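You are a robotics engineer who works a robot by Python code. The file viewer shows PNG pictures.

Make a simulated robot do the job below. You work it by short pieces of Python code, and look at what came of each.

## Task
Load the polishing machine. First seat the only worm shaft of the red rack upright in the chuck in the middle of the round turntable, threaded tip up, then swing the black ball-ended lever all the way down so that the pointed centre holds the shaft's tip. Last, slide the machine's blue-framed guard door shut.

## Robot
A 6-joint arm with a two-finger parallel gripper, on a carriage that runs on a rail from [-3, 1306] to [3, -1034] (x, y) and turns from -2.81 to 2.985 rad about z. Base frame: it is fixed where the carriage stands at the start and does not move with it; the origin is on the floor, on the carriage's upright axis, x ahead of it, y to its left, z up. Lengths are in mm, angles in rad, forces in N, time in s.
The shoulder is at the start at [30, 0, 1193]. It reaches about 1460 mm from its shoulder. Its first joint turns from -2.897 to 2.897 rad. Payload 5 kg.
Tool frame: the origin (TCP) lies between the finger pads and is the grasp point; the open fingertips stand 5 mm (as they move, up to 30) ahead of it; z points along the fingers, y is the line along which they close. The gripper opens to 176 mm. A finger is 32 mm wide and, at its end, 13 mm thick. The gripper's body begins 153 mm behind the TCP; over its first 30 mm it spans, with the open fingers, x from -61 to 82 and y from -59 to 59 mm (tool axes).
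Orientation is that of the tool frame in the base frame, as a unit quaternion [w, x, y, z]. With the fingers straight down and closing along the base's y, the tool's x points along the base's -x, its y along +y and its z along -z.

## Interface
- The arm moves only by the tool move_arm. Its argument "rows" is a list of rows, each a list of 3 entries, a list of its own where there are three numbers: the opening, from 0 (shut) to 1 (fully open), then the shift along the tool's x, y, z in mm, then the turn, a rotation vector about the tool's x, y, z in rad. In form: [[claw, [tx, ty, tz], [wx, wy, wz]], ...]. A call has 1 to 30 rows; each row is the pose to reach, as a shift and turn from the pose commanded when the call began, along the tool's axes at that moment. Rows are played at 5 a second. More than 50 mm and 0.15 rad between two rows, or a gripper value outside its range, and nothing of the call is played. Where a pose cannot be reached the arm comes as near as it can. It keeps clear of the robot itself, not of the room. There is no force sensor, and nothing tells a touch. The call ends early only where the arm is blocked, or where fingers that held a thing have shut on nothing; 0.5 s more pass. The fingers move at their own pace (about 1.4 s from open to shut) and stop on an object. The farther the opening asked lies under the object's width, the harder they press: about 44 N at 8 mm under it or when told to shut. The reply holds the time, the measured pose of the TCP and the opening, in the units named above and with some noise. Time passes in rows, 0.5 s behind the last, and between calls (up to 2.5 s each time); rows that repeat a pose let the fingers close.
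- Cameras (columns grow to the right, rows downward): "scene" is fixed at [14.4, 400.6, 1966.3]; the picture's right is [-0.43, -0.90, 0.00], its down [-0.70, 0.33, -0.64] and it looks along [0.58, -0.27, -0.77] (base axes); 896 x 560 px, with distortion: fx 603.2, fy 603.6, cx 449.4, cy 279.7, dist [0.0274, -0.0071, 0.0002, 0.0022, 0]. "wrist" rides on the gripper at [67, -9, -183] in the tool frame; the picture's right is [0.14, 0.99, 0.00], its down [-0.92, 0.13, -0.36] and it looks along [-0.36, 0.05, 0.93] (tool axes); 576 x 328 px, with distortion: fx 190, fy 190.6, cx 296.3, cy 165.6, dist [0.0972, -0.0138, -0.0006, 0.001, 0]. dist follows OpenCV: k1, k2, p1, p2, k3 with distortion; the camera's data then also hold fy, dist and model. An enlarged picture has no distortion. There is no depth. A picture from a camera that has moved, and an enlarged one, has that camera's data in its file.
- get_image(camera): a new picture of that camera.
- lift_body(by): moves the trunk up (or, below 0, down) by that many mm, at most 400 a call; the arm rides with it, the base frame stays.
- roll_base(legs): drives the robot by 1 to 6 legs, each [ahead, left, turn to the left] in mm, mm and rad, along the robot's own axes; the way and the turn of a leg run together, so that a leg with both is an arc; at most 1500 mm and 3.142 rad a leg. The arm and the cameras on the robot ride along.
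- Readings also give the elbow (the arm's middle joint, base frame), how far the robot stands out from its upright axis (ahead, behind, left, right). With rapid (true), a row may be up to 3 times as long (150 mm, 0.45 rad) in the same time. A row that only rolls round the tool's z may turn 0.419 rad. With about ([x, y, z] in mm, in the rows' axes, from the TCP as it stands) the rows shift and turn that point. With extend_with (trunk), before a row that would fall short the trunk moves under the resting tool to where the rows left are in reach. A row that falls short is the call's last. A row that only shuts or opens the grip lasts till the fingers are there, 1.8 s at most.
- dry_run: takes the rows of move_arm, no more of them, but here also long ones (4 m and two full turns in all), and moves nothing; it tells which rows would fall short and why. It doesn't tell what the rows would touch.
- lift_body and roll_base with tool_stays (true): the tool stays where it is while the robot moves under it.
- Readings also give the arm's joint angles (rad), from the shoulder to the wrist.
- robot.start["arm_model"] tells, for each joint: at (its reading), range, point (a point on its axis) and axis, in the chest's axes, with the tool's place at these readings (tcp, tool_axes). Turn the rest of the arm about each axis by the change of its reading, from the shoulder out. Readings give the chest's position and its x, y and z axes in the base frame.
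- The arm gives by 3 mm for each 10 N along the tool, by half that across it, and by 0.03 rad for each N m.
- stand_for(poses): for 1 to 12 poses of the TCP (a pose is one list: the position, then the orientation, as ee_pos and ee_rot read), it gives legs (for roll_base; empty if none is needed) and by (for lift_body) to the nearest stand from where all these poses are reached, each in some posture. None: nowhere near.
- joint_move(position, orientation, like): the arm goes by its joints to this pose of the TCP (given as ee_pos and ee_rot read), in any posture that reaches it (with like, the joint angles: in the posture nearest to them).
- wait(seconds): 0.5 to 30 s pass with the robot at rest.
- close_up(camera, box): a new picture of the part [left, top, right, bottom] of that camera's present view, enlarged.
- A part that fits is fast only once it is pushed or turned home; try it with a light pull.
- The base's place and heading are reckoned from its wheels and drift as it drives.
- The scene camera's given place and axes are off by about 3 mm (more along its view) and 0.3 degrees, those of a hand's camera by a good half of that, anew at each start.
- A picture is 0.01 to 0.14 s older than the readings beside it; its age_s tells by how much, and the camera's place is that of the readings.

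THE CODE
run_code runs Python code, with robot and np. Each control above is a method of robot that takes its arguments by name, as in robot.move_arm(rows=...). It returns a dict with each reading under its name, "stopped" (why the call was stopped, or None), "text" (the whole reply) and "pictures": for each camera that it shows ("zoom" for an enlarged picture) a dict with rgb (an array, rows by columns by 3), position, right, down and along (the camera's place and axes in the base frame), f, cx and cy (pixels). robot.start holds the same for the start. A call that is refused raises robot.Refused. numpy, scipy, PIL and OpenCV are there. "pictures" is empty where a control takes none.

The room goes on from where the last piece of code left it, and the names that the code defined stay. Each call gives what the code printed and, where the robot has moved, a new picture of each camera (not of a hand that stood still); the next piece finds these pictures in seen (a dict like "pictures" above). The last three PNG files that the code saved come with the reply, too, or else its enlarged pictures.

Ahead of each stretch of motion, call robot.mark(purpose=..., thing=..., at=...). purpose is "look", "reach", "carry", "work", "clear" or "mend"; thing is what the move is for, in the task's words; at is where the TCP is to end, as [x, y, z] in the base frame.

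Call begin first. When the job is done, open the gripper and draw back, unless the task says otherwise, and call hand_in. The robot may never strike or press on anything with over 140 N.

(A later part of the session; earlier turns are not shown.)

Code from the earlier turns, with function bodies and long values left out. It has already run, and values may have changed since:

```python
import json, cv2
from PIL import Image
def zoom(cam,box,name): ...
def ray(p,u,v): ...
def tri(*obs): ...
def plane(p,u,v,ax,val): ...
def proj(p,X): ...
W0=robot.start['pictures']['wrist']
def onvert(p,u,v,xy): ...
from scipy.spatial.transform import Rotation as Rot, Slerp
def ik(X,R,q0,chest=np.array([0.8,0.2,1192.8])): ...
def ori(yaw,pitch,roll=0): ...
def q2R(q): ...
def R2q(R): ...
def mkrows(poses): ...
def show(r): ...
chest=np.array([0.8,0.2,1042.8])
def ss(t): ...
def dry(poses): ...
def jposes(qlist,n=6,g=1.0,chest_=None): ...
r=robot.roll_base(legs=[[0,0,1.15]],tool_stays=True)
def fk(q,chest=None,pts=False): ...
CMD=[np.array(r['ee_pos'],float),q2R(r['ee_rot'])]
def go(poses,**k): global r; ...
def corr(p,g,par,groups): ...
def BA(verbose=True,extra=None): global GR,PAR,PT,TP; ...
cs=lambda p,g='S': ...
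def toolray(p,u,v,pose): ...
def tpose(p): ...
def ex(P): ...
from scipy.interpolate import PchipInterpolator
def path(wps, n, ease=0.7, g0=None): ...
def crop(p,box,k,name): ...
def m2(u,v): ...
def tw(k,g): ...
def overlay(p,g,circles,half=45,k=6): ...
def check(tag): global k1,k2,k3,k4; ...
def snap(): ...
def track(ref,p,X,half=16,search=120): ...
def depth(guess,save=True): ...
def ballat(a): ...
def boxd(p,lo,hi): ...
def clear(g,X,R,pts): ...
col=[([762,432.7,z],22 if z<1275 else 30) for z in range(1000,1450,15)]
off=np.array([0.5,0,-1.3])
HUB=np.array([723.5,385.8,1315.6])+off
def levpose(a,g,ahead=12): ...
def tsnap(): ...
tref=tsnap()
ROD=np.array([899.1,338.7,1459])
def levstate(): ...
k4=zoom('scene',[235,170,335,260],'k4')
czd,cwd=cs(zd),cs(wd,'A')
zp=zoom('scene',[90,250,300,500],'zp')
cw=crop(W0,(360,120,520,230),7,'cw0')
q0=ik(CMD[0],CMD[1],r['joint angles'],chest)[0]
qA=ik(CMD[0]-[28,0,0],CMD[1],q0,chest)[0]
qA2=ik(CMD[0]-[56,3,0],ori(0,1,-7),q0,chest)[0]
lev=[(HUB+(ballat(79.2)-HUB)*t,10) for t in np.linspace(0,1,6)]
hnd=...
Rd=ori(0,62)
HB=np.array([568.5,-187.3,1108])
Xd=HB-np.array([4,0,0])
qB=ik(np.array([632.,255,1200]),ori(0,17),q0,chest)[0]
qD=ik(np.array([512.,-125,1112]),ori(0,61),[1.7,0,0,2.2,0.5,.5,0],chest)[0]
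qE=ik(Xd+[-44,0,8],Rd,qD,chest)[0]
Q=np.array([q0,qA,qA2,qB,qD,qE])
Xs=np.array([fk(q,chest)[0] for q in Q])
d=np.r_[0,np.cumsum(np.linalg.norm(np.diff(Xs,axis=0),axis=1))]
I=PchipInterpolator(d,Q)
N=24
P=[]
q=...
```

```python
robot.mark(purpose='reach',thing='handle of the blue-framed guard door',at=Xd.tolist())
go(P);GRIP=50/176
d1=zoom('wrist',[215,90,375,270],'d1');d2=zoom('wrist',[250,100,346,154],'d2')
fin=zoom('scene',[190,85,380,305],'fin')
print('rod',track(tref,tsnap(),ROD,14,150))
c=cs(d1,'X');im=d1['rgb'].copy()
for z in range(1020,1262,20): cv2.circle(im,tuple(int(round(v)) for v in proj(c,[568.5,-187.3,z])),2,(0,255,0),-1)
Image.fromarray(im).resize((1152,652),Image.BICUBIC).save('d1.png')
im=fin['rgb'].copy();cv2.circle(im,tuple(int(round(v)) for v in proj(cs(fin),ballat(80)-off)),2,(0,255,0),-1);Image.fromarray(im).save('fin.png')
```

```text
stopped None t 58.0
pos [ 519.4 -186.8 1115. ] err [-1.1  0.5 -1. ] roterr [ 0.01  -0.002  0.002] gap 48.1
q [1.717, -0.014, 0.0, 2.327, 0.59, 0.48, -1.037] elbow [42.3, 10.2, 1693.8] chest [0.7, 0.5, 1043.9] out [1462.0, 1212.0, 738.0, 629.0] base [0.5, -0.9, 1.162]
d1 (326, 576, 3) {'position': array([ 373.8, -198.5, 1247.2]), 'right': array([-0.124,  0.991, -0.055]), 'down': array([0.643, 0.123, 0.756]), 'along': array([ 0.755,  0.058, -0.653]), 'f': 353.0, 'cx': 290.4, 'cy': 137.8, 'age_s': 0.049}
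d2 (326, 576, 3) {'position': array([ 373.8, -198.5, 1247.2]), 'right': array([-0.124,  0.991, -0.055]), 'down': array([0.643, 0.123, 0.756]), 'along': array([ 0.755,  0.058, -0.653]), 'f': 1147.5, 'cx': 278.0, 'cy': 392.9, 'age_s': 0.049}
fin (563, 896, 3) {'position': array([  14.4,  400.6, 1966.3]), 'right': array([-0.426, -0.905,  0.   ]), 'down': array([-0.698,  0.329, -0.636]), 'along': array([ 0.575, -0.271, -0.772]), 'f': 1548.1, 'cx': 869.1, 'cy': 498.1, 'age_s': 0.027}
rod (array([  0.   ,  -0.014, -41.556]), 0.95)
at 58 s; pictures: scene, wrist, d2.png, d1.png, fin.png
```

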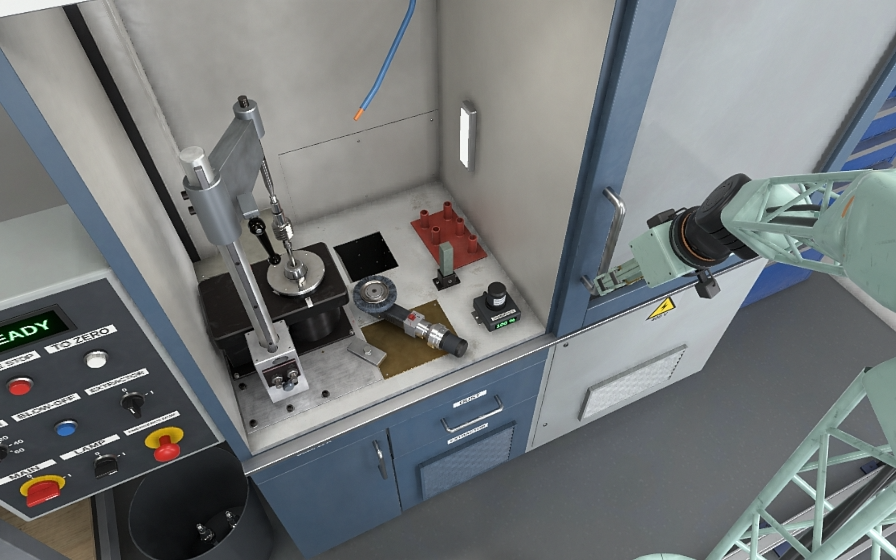

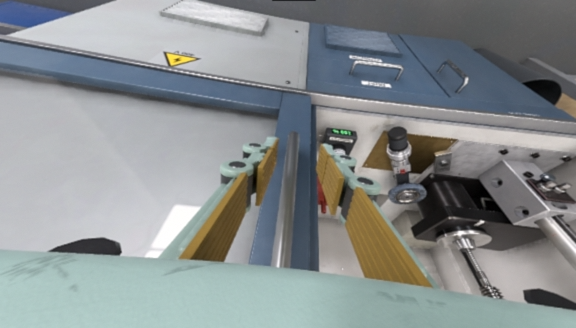

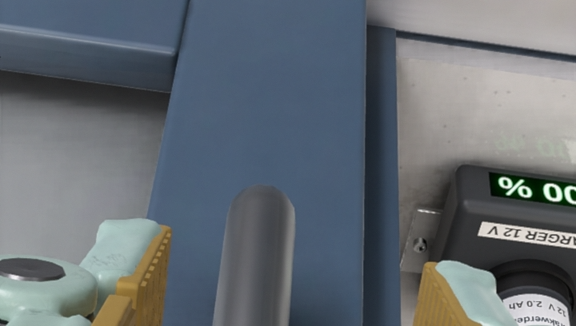

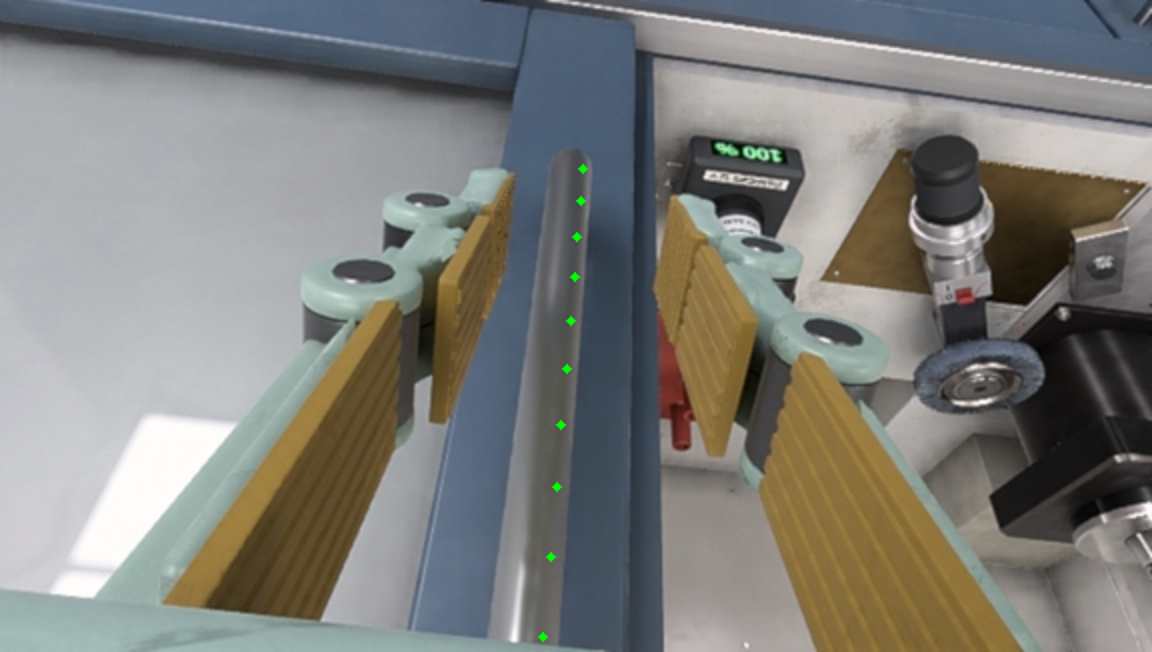

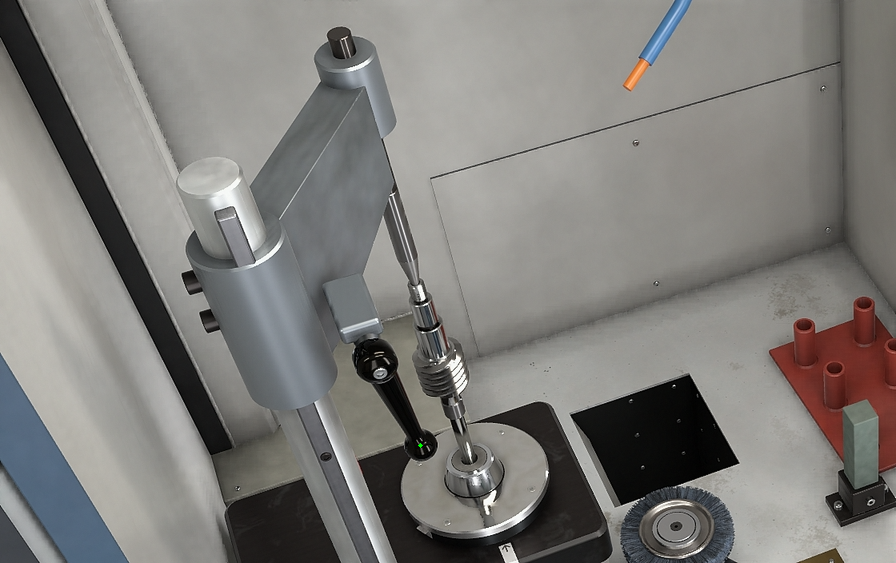

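```python
def vline(*obs):
    A=[];b=[]
    for p,u,v in obs:
        o,d=ray(p,u,v);n=np.array([-d[1],d[0]]);n/=np.linalg.norm(n);A.append(n);b.append(n@o[:2])
    x=np.linalg.lstsq(np.array(A),np.array(b),rcond=None)[0];return x,(np.array(A)@x-b)
cd1,cd2=cs(d1,'X'),cs(d2,'X')
print('bar',vline((czd,470,190),(czd,422,345),(cd1,*m2(546,400)),(cd1,*m2(528,600)),(cd2,255,300)))
print('door edge',vline((czd,294,520),(czd,392,50),(cd2,366,40),(cd2,365,300)))
print('door corner',tri((czd,293,527),(cd1,*m2(634,24))))
print('tpose',tpose(d1)[0]-CMD[0])
k5=robot.close_up(camera='scene',box=[235,170,335,260])['pictures']['zoom']
def edges(p,row):
    g=cv2.cvtColor(p['rgb'],cv2.COLOR_RGB2GRAY)[row,260:400].astype(float);i=np.where(g<45)[0];return i.min()+260,i.max()+260
for row in (430,450,470): print(edges(k4,row),edges(k5,row))
Image.fromarray(np.hstack([k4['rgb'][:,200:560],k5['rgb'][:,200:560]])).save('m.png')
e1=zoom('scene',[200,410,320,490],'e1');e2=zoom('scene',[510,290,630,370],'e2')
```

```text
bar (array([ 571.29, -192.11]), array([ 0.515, -0.519,  0.554, -0.143, -0.408]))
door edge (array([ 619.047, -156.594]), array([ 4.023, -4.055,  0.396, -0.345]))
door corner (array([ 615.067, -158.903,  814.702]), [0.2, 0.2])
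tpose [-1.33  -0.385  1.104]
(np.int64(278), np.int64(345)) (np.int64(278), np.int64(345))
(np.int64(292), np.int64(353)) (np.int64(292), np.int64(353))
(np.int64(308), np.int64(360)) (np.int64(305), np.int64(362))
e1 (563, 896, 3) {'position': array([  14.4,  400.6, 1966.3]), 'right': array([-0.426, -0.905,  0.   ]), 'down': array([-0.698,  0.329, -0.636]), 'along': array([ 0.575, -0.271, -0.772]), 'f': 4261.4, 'cx': 1782.9, 'cy': -916.5, 'age_s': 0.027}
e2 (563, 896, 3) {'position': array([  14.4,  400.6, 1966.3]), 'right': array([-0.426, -0.905,  0.   ]), 'down': array([-0.698,  0.329, -0.636]), 'along': array([ 0.575, -0.271, -0.772]), 'f': 4252.9, 'cx': -399.1, 'cy': -72.4, 'age_s': 0.027}
at 58 s; pictures: m.png, e1.png, e2.png
```

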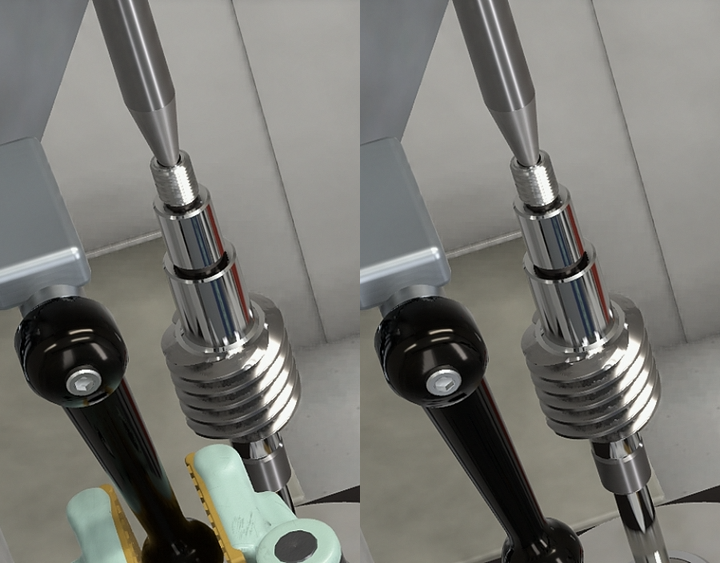

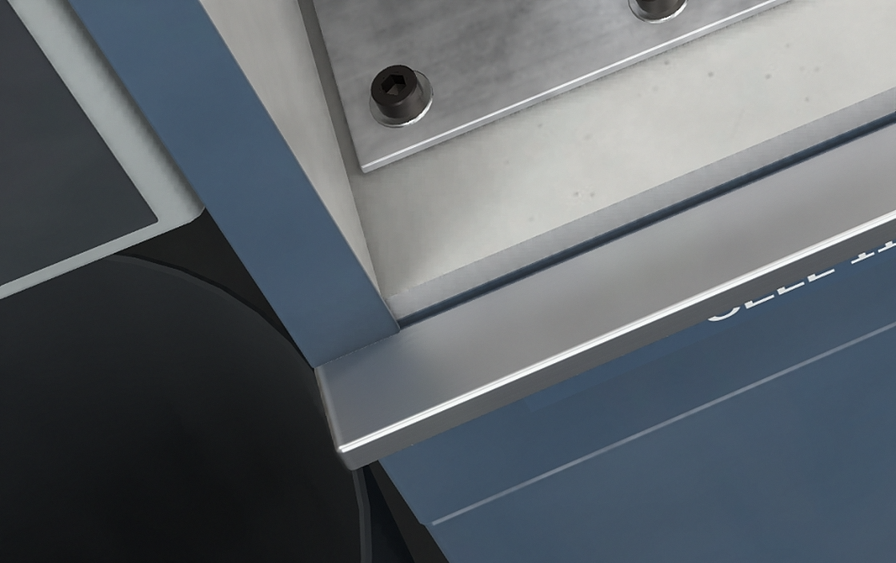

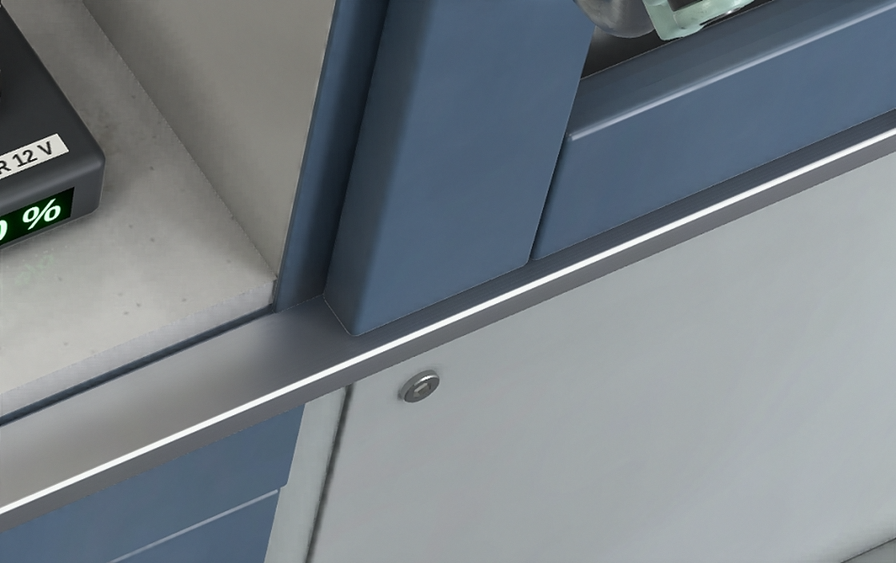

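```python
a_=plane(cs(e1),345,449,2,812);b_=plane(cs(e2),890,134,2,812);slope=(a_[0]-b_[0])/(a_[1]-b_[1]);print(a_,b_,slope)
print('post',plane(cs(e1),400,330,2,812),plane(cs(e1),315,368,2,812),plane(cs(e2),276,311,2,812),plane(cs(e2),356,335,2,814.7))
slope=float(np.clip(slope,-.006,.006))
Xd=np.array([571.3-4,-192,1108]);GD=9/176
go(path([(38/176,Xd,Rd)],6)+[(GD,Xd,Rd)]);GRIP=GD
assert r['stopped'] is None and 12<r['finger_gap']<22
DIR=np.array([slope,1,0])
robot.mark(purpose='work',thing='slide the blue-framed guard door shut',at=(Xd+718*DIR).tolist())
N=30;P=[(GD,Xd+DIR*698*ss(i/N),Rd) for i in range(1,N+1)]
t=dry(P);print(t);assert t.startswith('every')
go(P)
e1b=zoom('scene',[200,410,320,490],'e1b');dw=zoom('wrist',[250,70,410,160],'dw')
```

```text
[605.783 562.753 812.   ] [ 609.376 -366.352  812.   ] -0.0038671236635483912
post [633.579 540.526 812.   ] [632.77  564.904 812.   ] [ 636.539 -140.71   812.   ] [ 615.737 -158.082  814.7  ]
stopped None t 60.3
pos [ 567.2 -192.1 1108.4] err [-0.1 -0.1  0.4] roterr [ 0.     0.002 -0.002] gap 18.0
q [1.665, 0.056, 0.0, 2.265, 0.553, 0.445, -0.96] elbow [80.9, -13.2, 1688.2] chest [0.6, 0.3, 1043.9] out [1462.0, 1212.0, 738.0, 630.0] base [0.5, -1.0, 1.162]
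every row is in reach
stopped None t 66.7
pos [ 565.5  504.8 1108.1] err [ 0.899 -1.2    0.1  ] roterr [-0.008 -0.002 -0.008] gap 18.0
q [0.279, 0.284, 0.0, 1.948, -0.62, 0.693, 1.33] elbow [155.2, 203.2, 1652.9] chest [0.7, 0.3, 1043.9] out [1462.0, 1212.0, 738.0, 629.0] base [0.5, -0.9, 1.162]
e1b (563, 896, 3) {'position': array([  14.4,  400.6, 1966.3]), 'right': array([-0.426, -0.905,  0.   ]), 'down': array([-0.698,  0.329, -0.636]), 'along': array([ 0.575, -0.271, -0.772]), 'f': 4261.4, 'cx': 1782.9, 'cy': -916.5, 'age_s': 0.024}
dw (326, 576, 3) {'position': array([ 417.5,  499. , 1238.5]), 'right': array([-0.114,  0.991, -0.073]), 'down': array([0.646, 0.129, 0.752]), 'along': array([ 0.755,  0.038, -0.655]), 'f': 701.0, 'cx': 169.7, 'cy': 344.2, 'age_s': 0.046}
at 67 s; pictures: scene, wrist, e1b.png, dw.png
```

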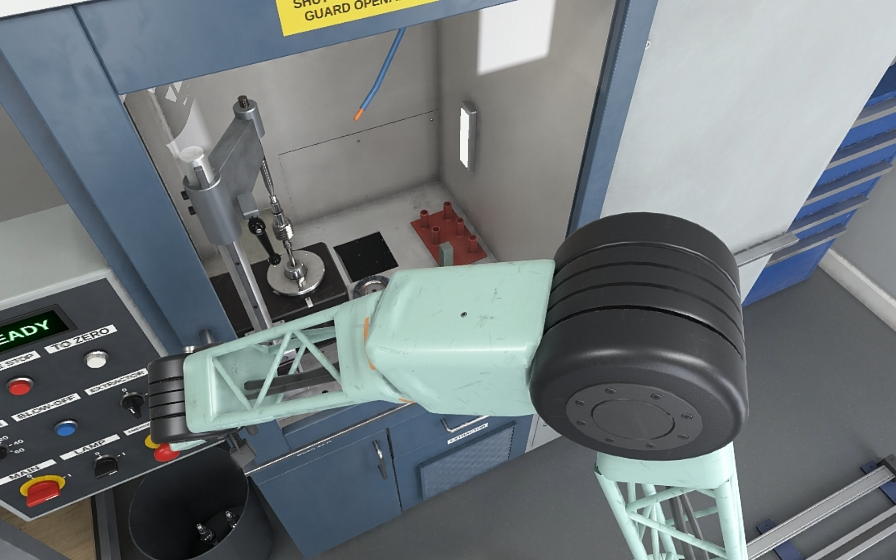

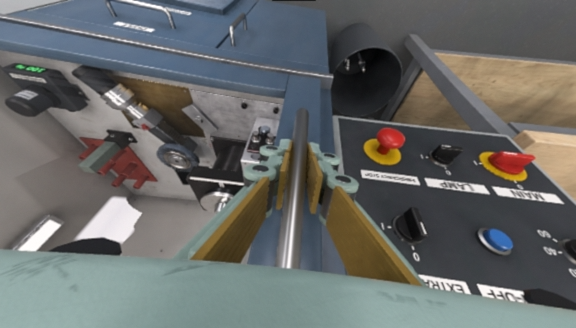

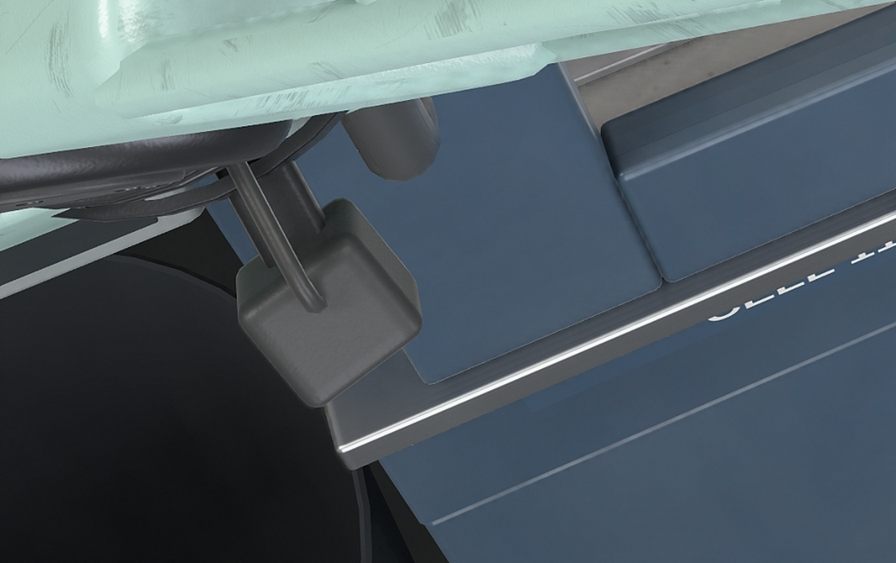

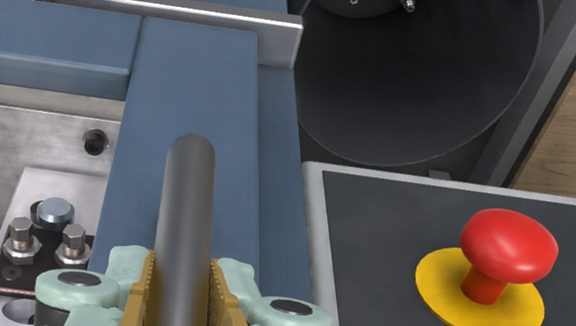

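```python
def dsnap(): return robot.close_up(camera='scene',box=[40,50,190,140])['pictures']['zoom']
dref=dsnap();DC=plane(cs(seen['scene']),122,95,0,612);print(DC,plane(cs(e1b),427,384,2,814.7))
moved=0;cmd=0
for i in range(8):
    go([(GD,CMD[0]+DIR*2.5,Rd),(GD,CMD[0]+DIR*5,Rd)]);cmd+=5
    m,sc=track(dref,dsnap(),DC,30,260);print('cmd',cmd,'door',m,sc)
    adv=m[1]-moved;moved=m[1]
    if r['stopped'] or cmd-moved>2.5: break
e1b=zoom('scene',[200,410,320,490],'e1b');dw=zoom('wrist',[250,70,410,160],'dw')
```

```text
[ 612.     465.276 1630.821] [613.151 537.176 814.7  ]
stopped None t 67.5
pos [ 563.7  510.5 1108. ] err [-0.881 -0.5    0.   ] roterr [-0.007 -0.002 -0.006] gap 18.0
q [0.276, 0.29, 0.0, 1.937, -0.616, 0.696, 1.33] elbow [157.5, 202.4, 1652.2] chest [0.7, 0.4, 1043.9] out [1462.0, 1212.0, 738.0, 629.0] base [0.5, -0.9, 1.162]
cmd 5 door [ 0.     5.868 -0.025] 0.83
stopped None t 68.3
pos [ 564.3  514.5 1107.3] err [-0.262 -1.5   -0.7  ] roterr [-0.008  0.002 -0.008] gap 18.0
q [0.271, 0.293, 0.0, 1.932, -0.614, 0.702, 1.332] elbow [160.1, 208.5, 1653.4] chest [0.7, 0.3, 1043.9] out [1462.0, 1212.0, 738.0, 629.0] base [0.5, -0.9, 1.162]
cmd 10 door [ 0.     9.978 -0.06 ] 0.83
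stopped None t 69.1
pos [ 564.9  521.3 1107.5] err [ 0.357  0.3   -0.5  ] roterr [-0.008  0.002 -0.008] gap 18.0
q [0.265, 0.298, 0.0, 1.923, -0.611, 0.705, 1.332] elbow [158.3, 211.7, 1652.0] chest [0.8, 0.5, 1043.9] out [1462.0, 1212.0, 738.0, 629.0] base [0.5, -0.9, 1.162]
cmd 15 door [-0.    15.286 -0.074] 0.81
stopped None t 70.0
pos [ 564.5  527.8 1108.6] err [-0.023  1.8    0.6  ] roterr [-0.005  0.002 -0.005] gap 18.0
q [0.26, 0.305, 0.0, 1.913, -0.609, 0.709, 1.333] elbow [158.8, 218.5, 1649.8] chest [0.8, 0.9, 1043.9] out [1462.0, 1212.0, 737.0, 628.0] base [0.5, -0.8, 1.162]
cmd 20 door [ 0.    23.405 -0.086] 0.77
stopped None t 70.6
pos [ 563.9  532.1 1108. ] err [-0.604  1.1    0.   ] roterr [-0.003  0.002 -0.005] gap 18.0
q [0.257, 0.309, 0.0, 1.908, -0.609, 0.709, 1.335] elbow [160.3, 215.7, 1650.3] chest [0.8, 0.5, 1044.0] out [1462.0, 1212.0, 738.0, 629.0] base [0.5, -0.9, 1.162]
cmd 25 door [ 0.    26.646 -0.101] 0.75
stopped None t 71.3
pos [ 563.9  532.5 1108. ] err [-0.585 -3.5    0.   ] roterr [-0.005  0.002 -0.003] gap 18.0
q [0.255, 0.311, 0.0, 1.904, -0.609, 0.712, 1.335] elbow [159.0, 218.4, 1646.4] chest [0.0, -1.0, 1043.8] out [1462.0, 1212.0, 739.0, 629.0] base [0.5, -1.1, 1.162]
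cmd 30 door [ 0.    27.033 -0.094] 0.75
e1b (563, 896, 3) {'position': array([  14.4,  400.6, 1966.3]), 'right': array([-0.426, -0.905,  0.   ]), 'down': array([-0.698,  0.329, -0.636]), 'along': array([ 0.575, -0.271, -0.772]), 'f': 4261.4, 'cx': 1782.9, 'cy': -916.5, 'age_s': 0.048}
dw (326, 576, 3) {'position': array([ 420.2,  524.3, 1239.8]), 'right': array([-0.117,  0.991, -0.071]), 'down': array([0.647, 0.131, 0.751]), 'along': array([ 0.753,  0.042, -0.656]), 'f': 701.0, 'cx': 169.7, 'cy': 344.2, 'age_s': 0.037}
at 71 s; pictures: scene, wrist, e1b.png, dw.png
```

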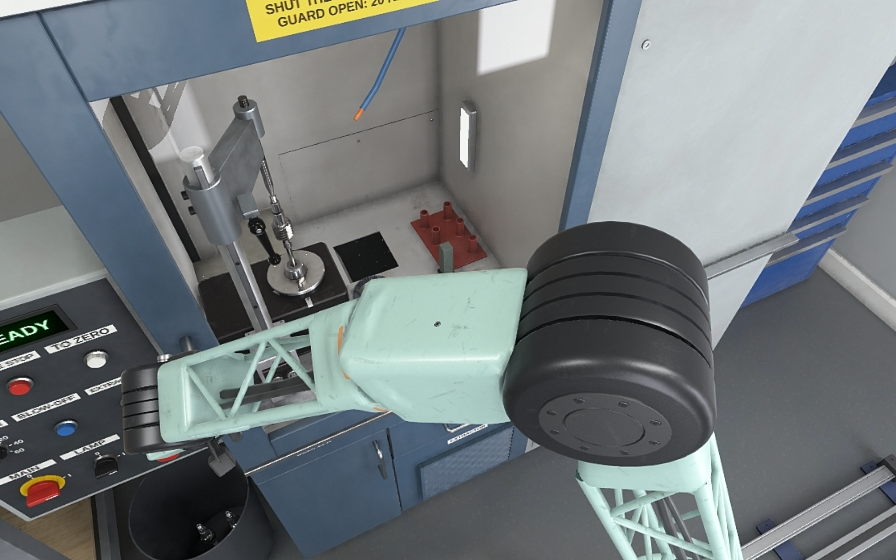

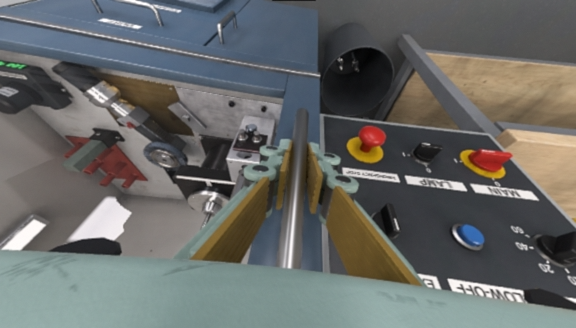

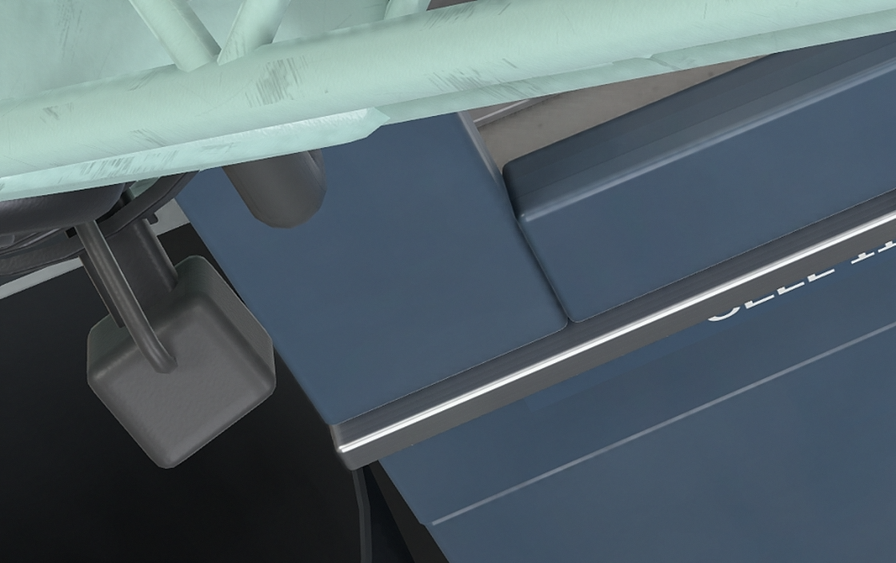

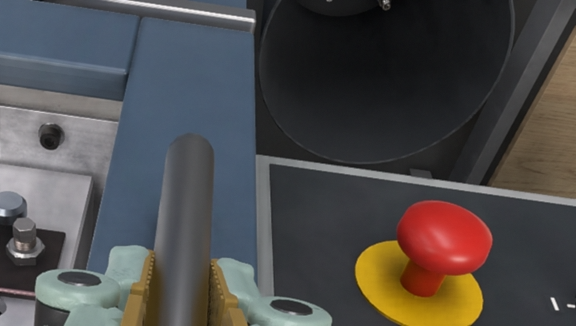

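```python
Xe=CMD[0]-DIR*2.5;Xf=np.array([445,495,1140.])
robot.mark(purpose='clear',thing='handle of the blue-framed guard door',at=Xf.tolist())
go([(GD,Xe,Rd),(48/176,Xe,Rd)]);GRIP=48/176
P=path([(56/176,Xe+[-50,0,12],Rd),(110/176,Xf,Rd)],9)
t=dry(P);print(t);assert t.startswith('every')
go(P)
print('door',track(dref,dsnap(),DC,30,260),'rod',track(tref,tsnap(),ROD,14,150))
fin=zoom('scene',[200,150,360,305],'fin');e1b=zoom('scene',[200,410,320,490],'e1b');dw=zoom('wrist',[200,60,460,220],'dw')
```

```text
stopped None t 72.4
pos [ 565.   535.9 1109.6] err [0.506 2.4   1.6  ] roterr [ 0.003 -0.004 -0.003] gap 48.1
q [0.253, 0.309, 0.0, 1.906, -0.611, 0.705, 1.342] elbow [159.5, 216.4, 1646.9] chest [0.8, -0.9, 1043.7] out [1462.0, 1212.0, 738.0, 629.0] base [0.5, -0.9, 1.162]
every row is in reach
stopped None t 74.7
pos [ 443.5  495.  1141.3] err [-1.5 -0.   1.3] roterr [0.001 0.004 0.002] gap 110.2
q [0.126, 0.145, 0.0, 2.065, -0.614, 0.766, 1.449] elbow [81.2, 146.3, 1679.3] chest [0.8, -0.9, 1043.7] out [1462.0, 1212.0, 738.0, 629.0] base [0.5, -0.9, 1.162]
door (array([-0.   , 27.034, -0.088]), 0.75) rod (array([  0.   ,  -0.018, -41.565]), 0.95)
fin (563, 896, 3) {'position': array([  14.4,  400.6, 1966.3]), 'right': array([-0.426, -0.905,  0.   ]), 'down': array([-0.698,  0.329, -0.636]), 'along': array([ 0.575, -0.271, -0.772]), 'f': 2194.7, 'cx': 1063.4, 'cy': 471.0, 'age_s': 0.037}
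e1b (563, 896, 3) {'position': array([  14.4,  400.6, 1966.3]), 'right': array([-0.426, -0.905,  0.   ]), 'down': array([-0.698,  0.329, -0.636]), 'along': array([ 0.575, -0.271, -0.772]), 'f': 4261.4, 'cx': 1782.9, 'cy': -916.5, 'age_s': 0.037}
dw (326, 576, 3) {'position': array([ 298.6,  485.8, 1272.8]), 'right': array([-0.123,  0.99 , -0.064]), 'down': array([0.646, 0.128, 0.753]), 'along': array([ 0.754,  0.051, -0.655]), 'f': 398.2, 'cx': 224.9, 'cy': 213.8, 'age_s': 0.026}
at 75 s; pictures: scene, wrist, fin.png, e1b.png, dw.png
```

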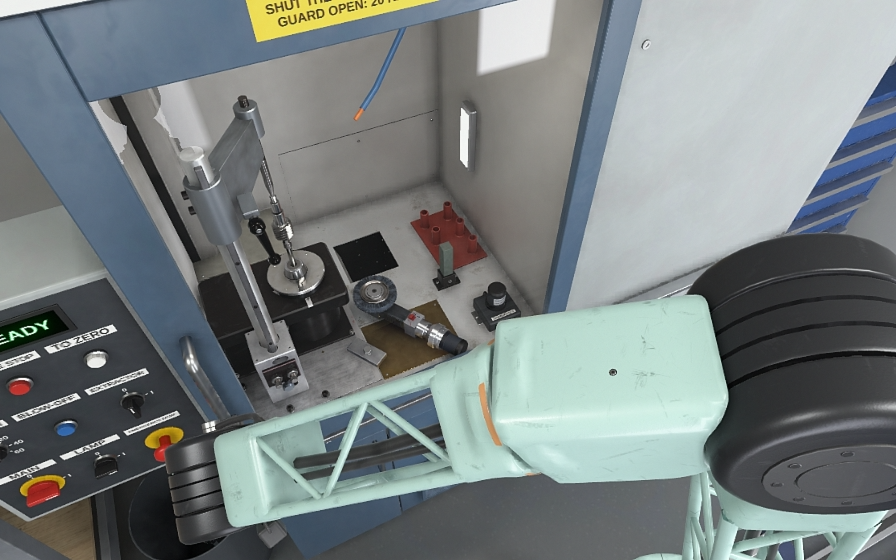

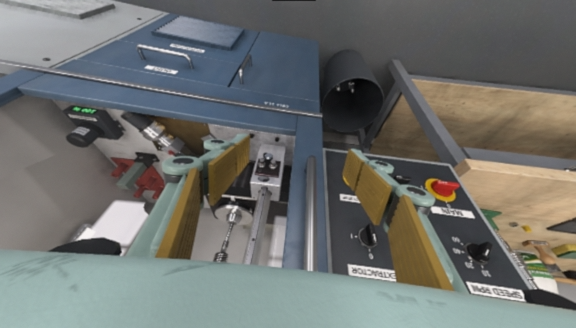

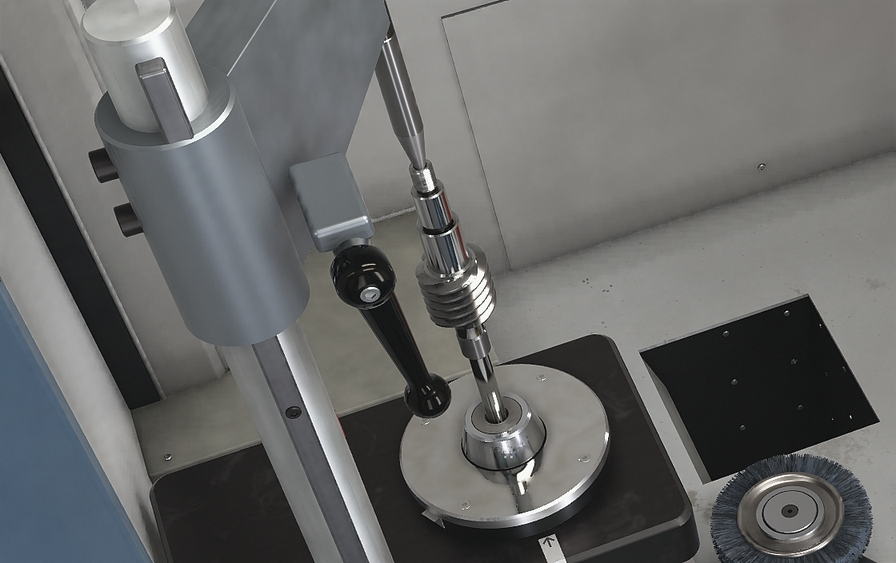

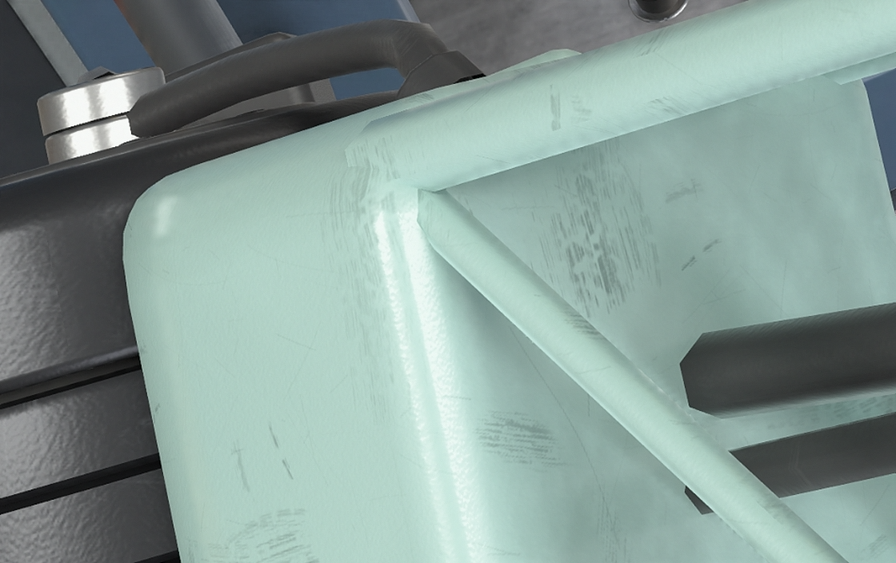

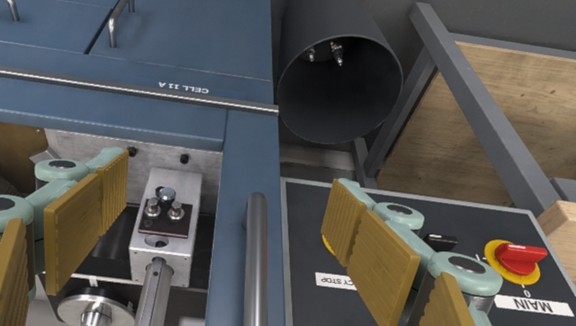

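Request:
hand_in()

```text
Handed in.
```

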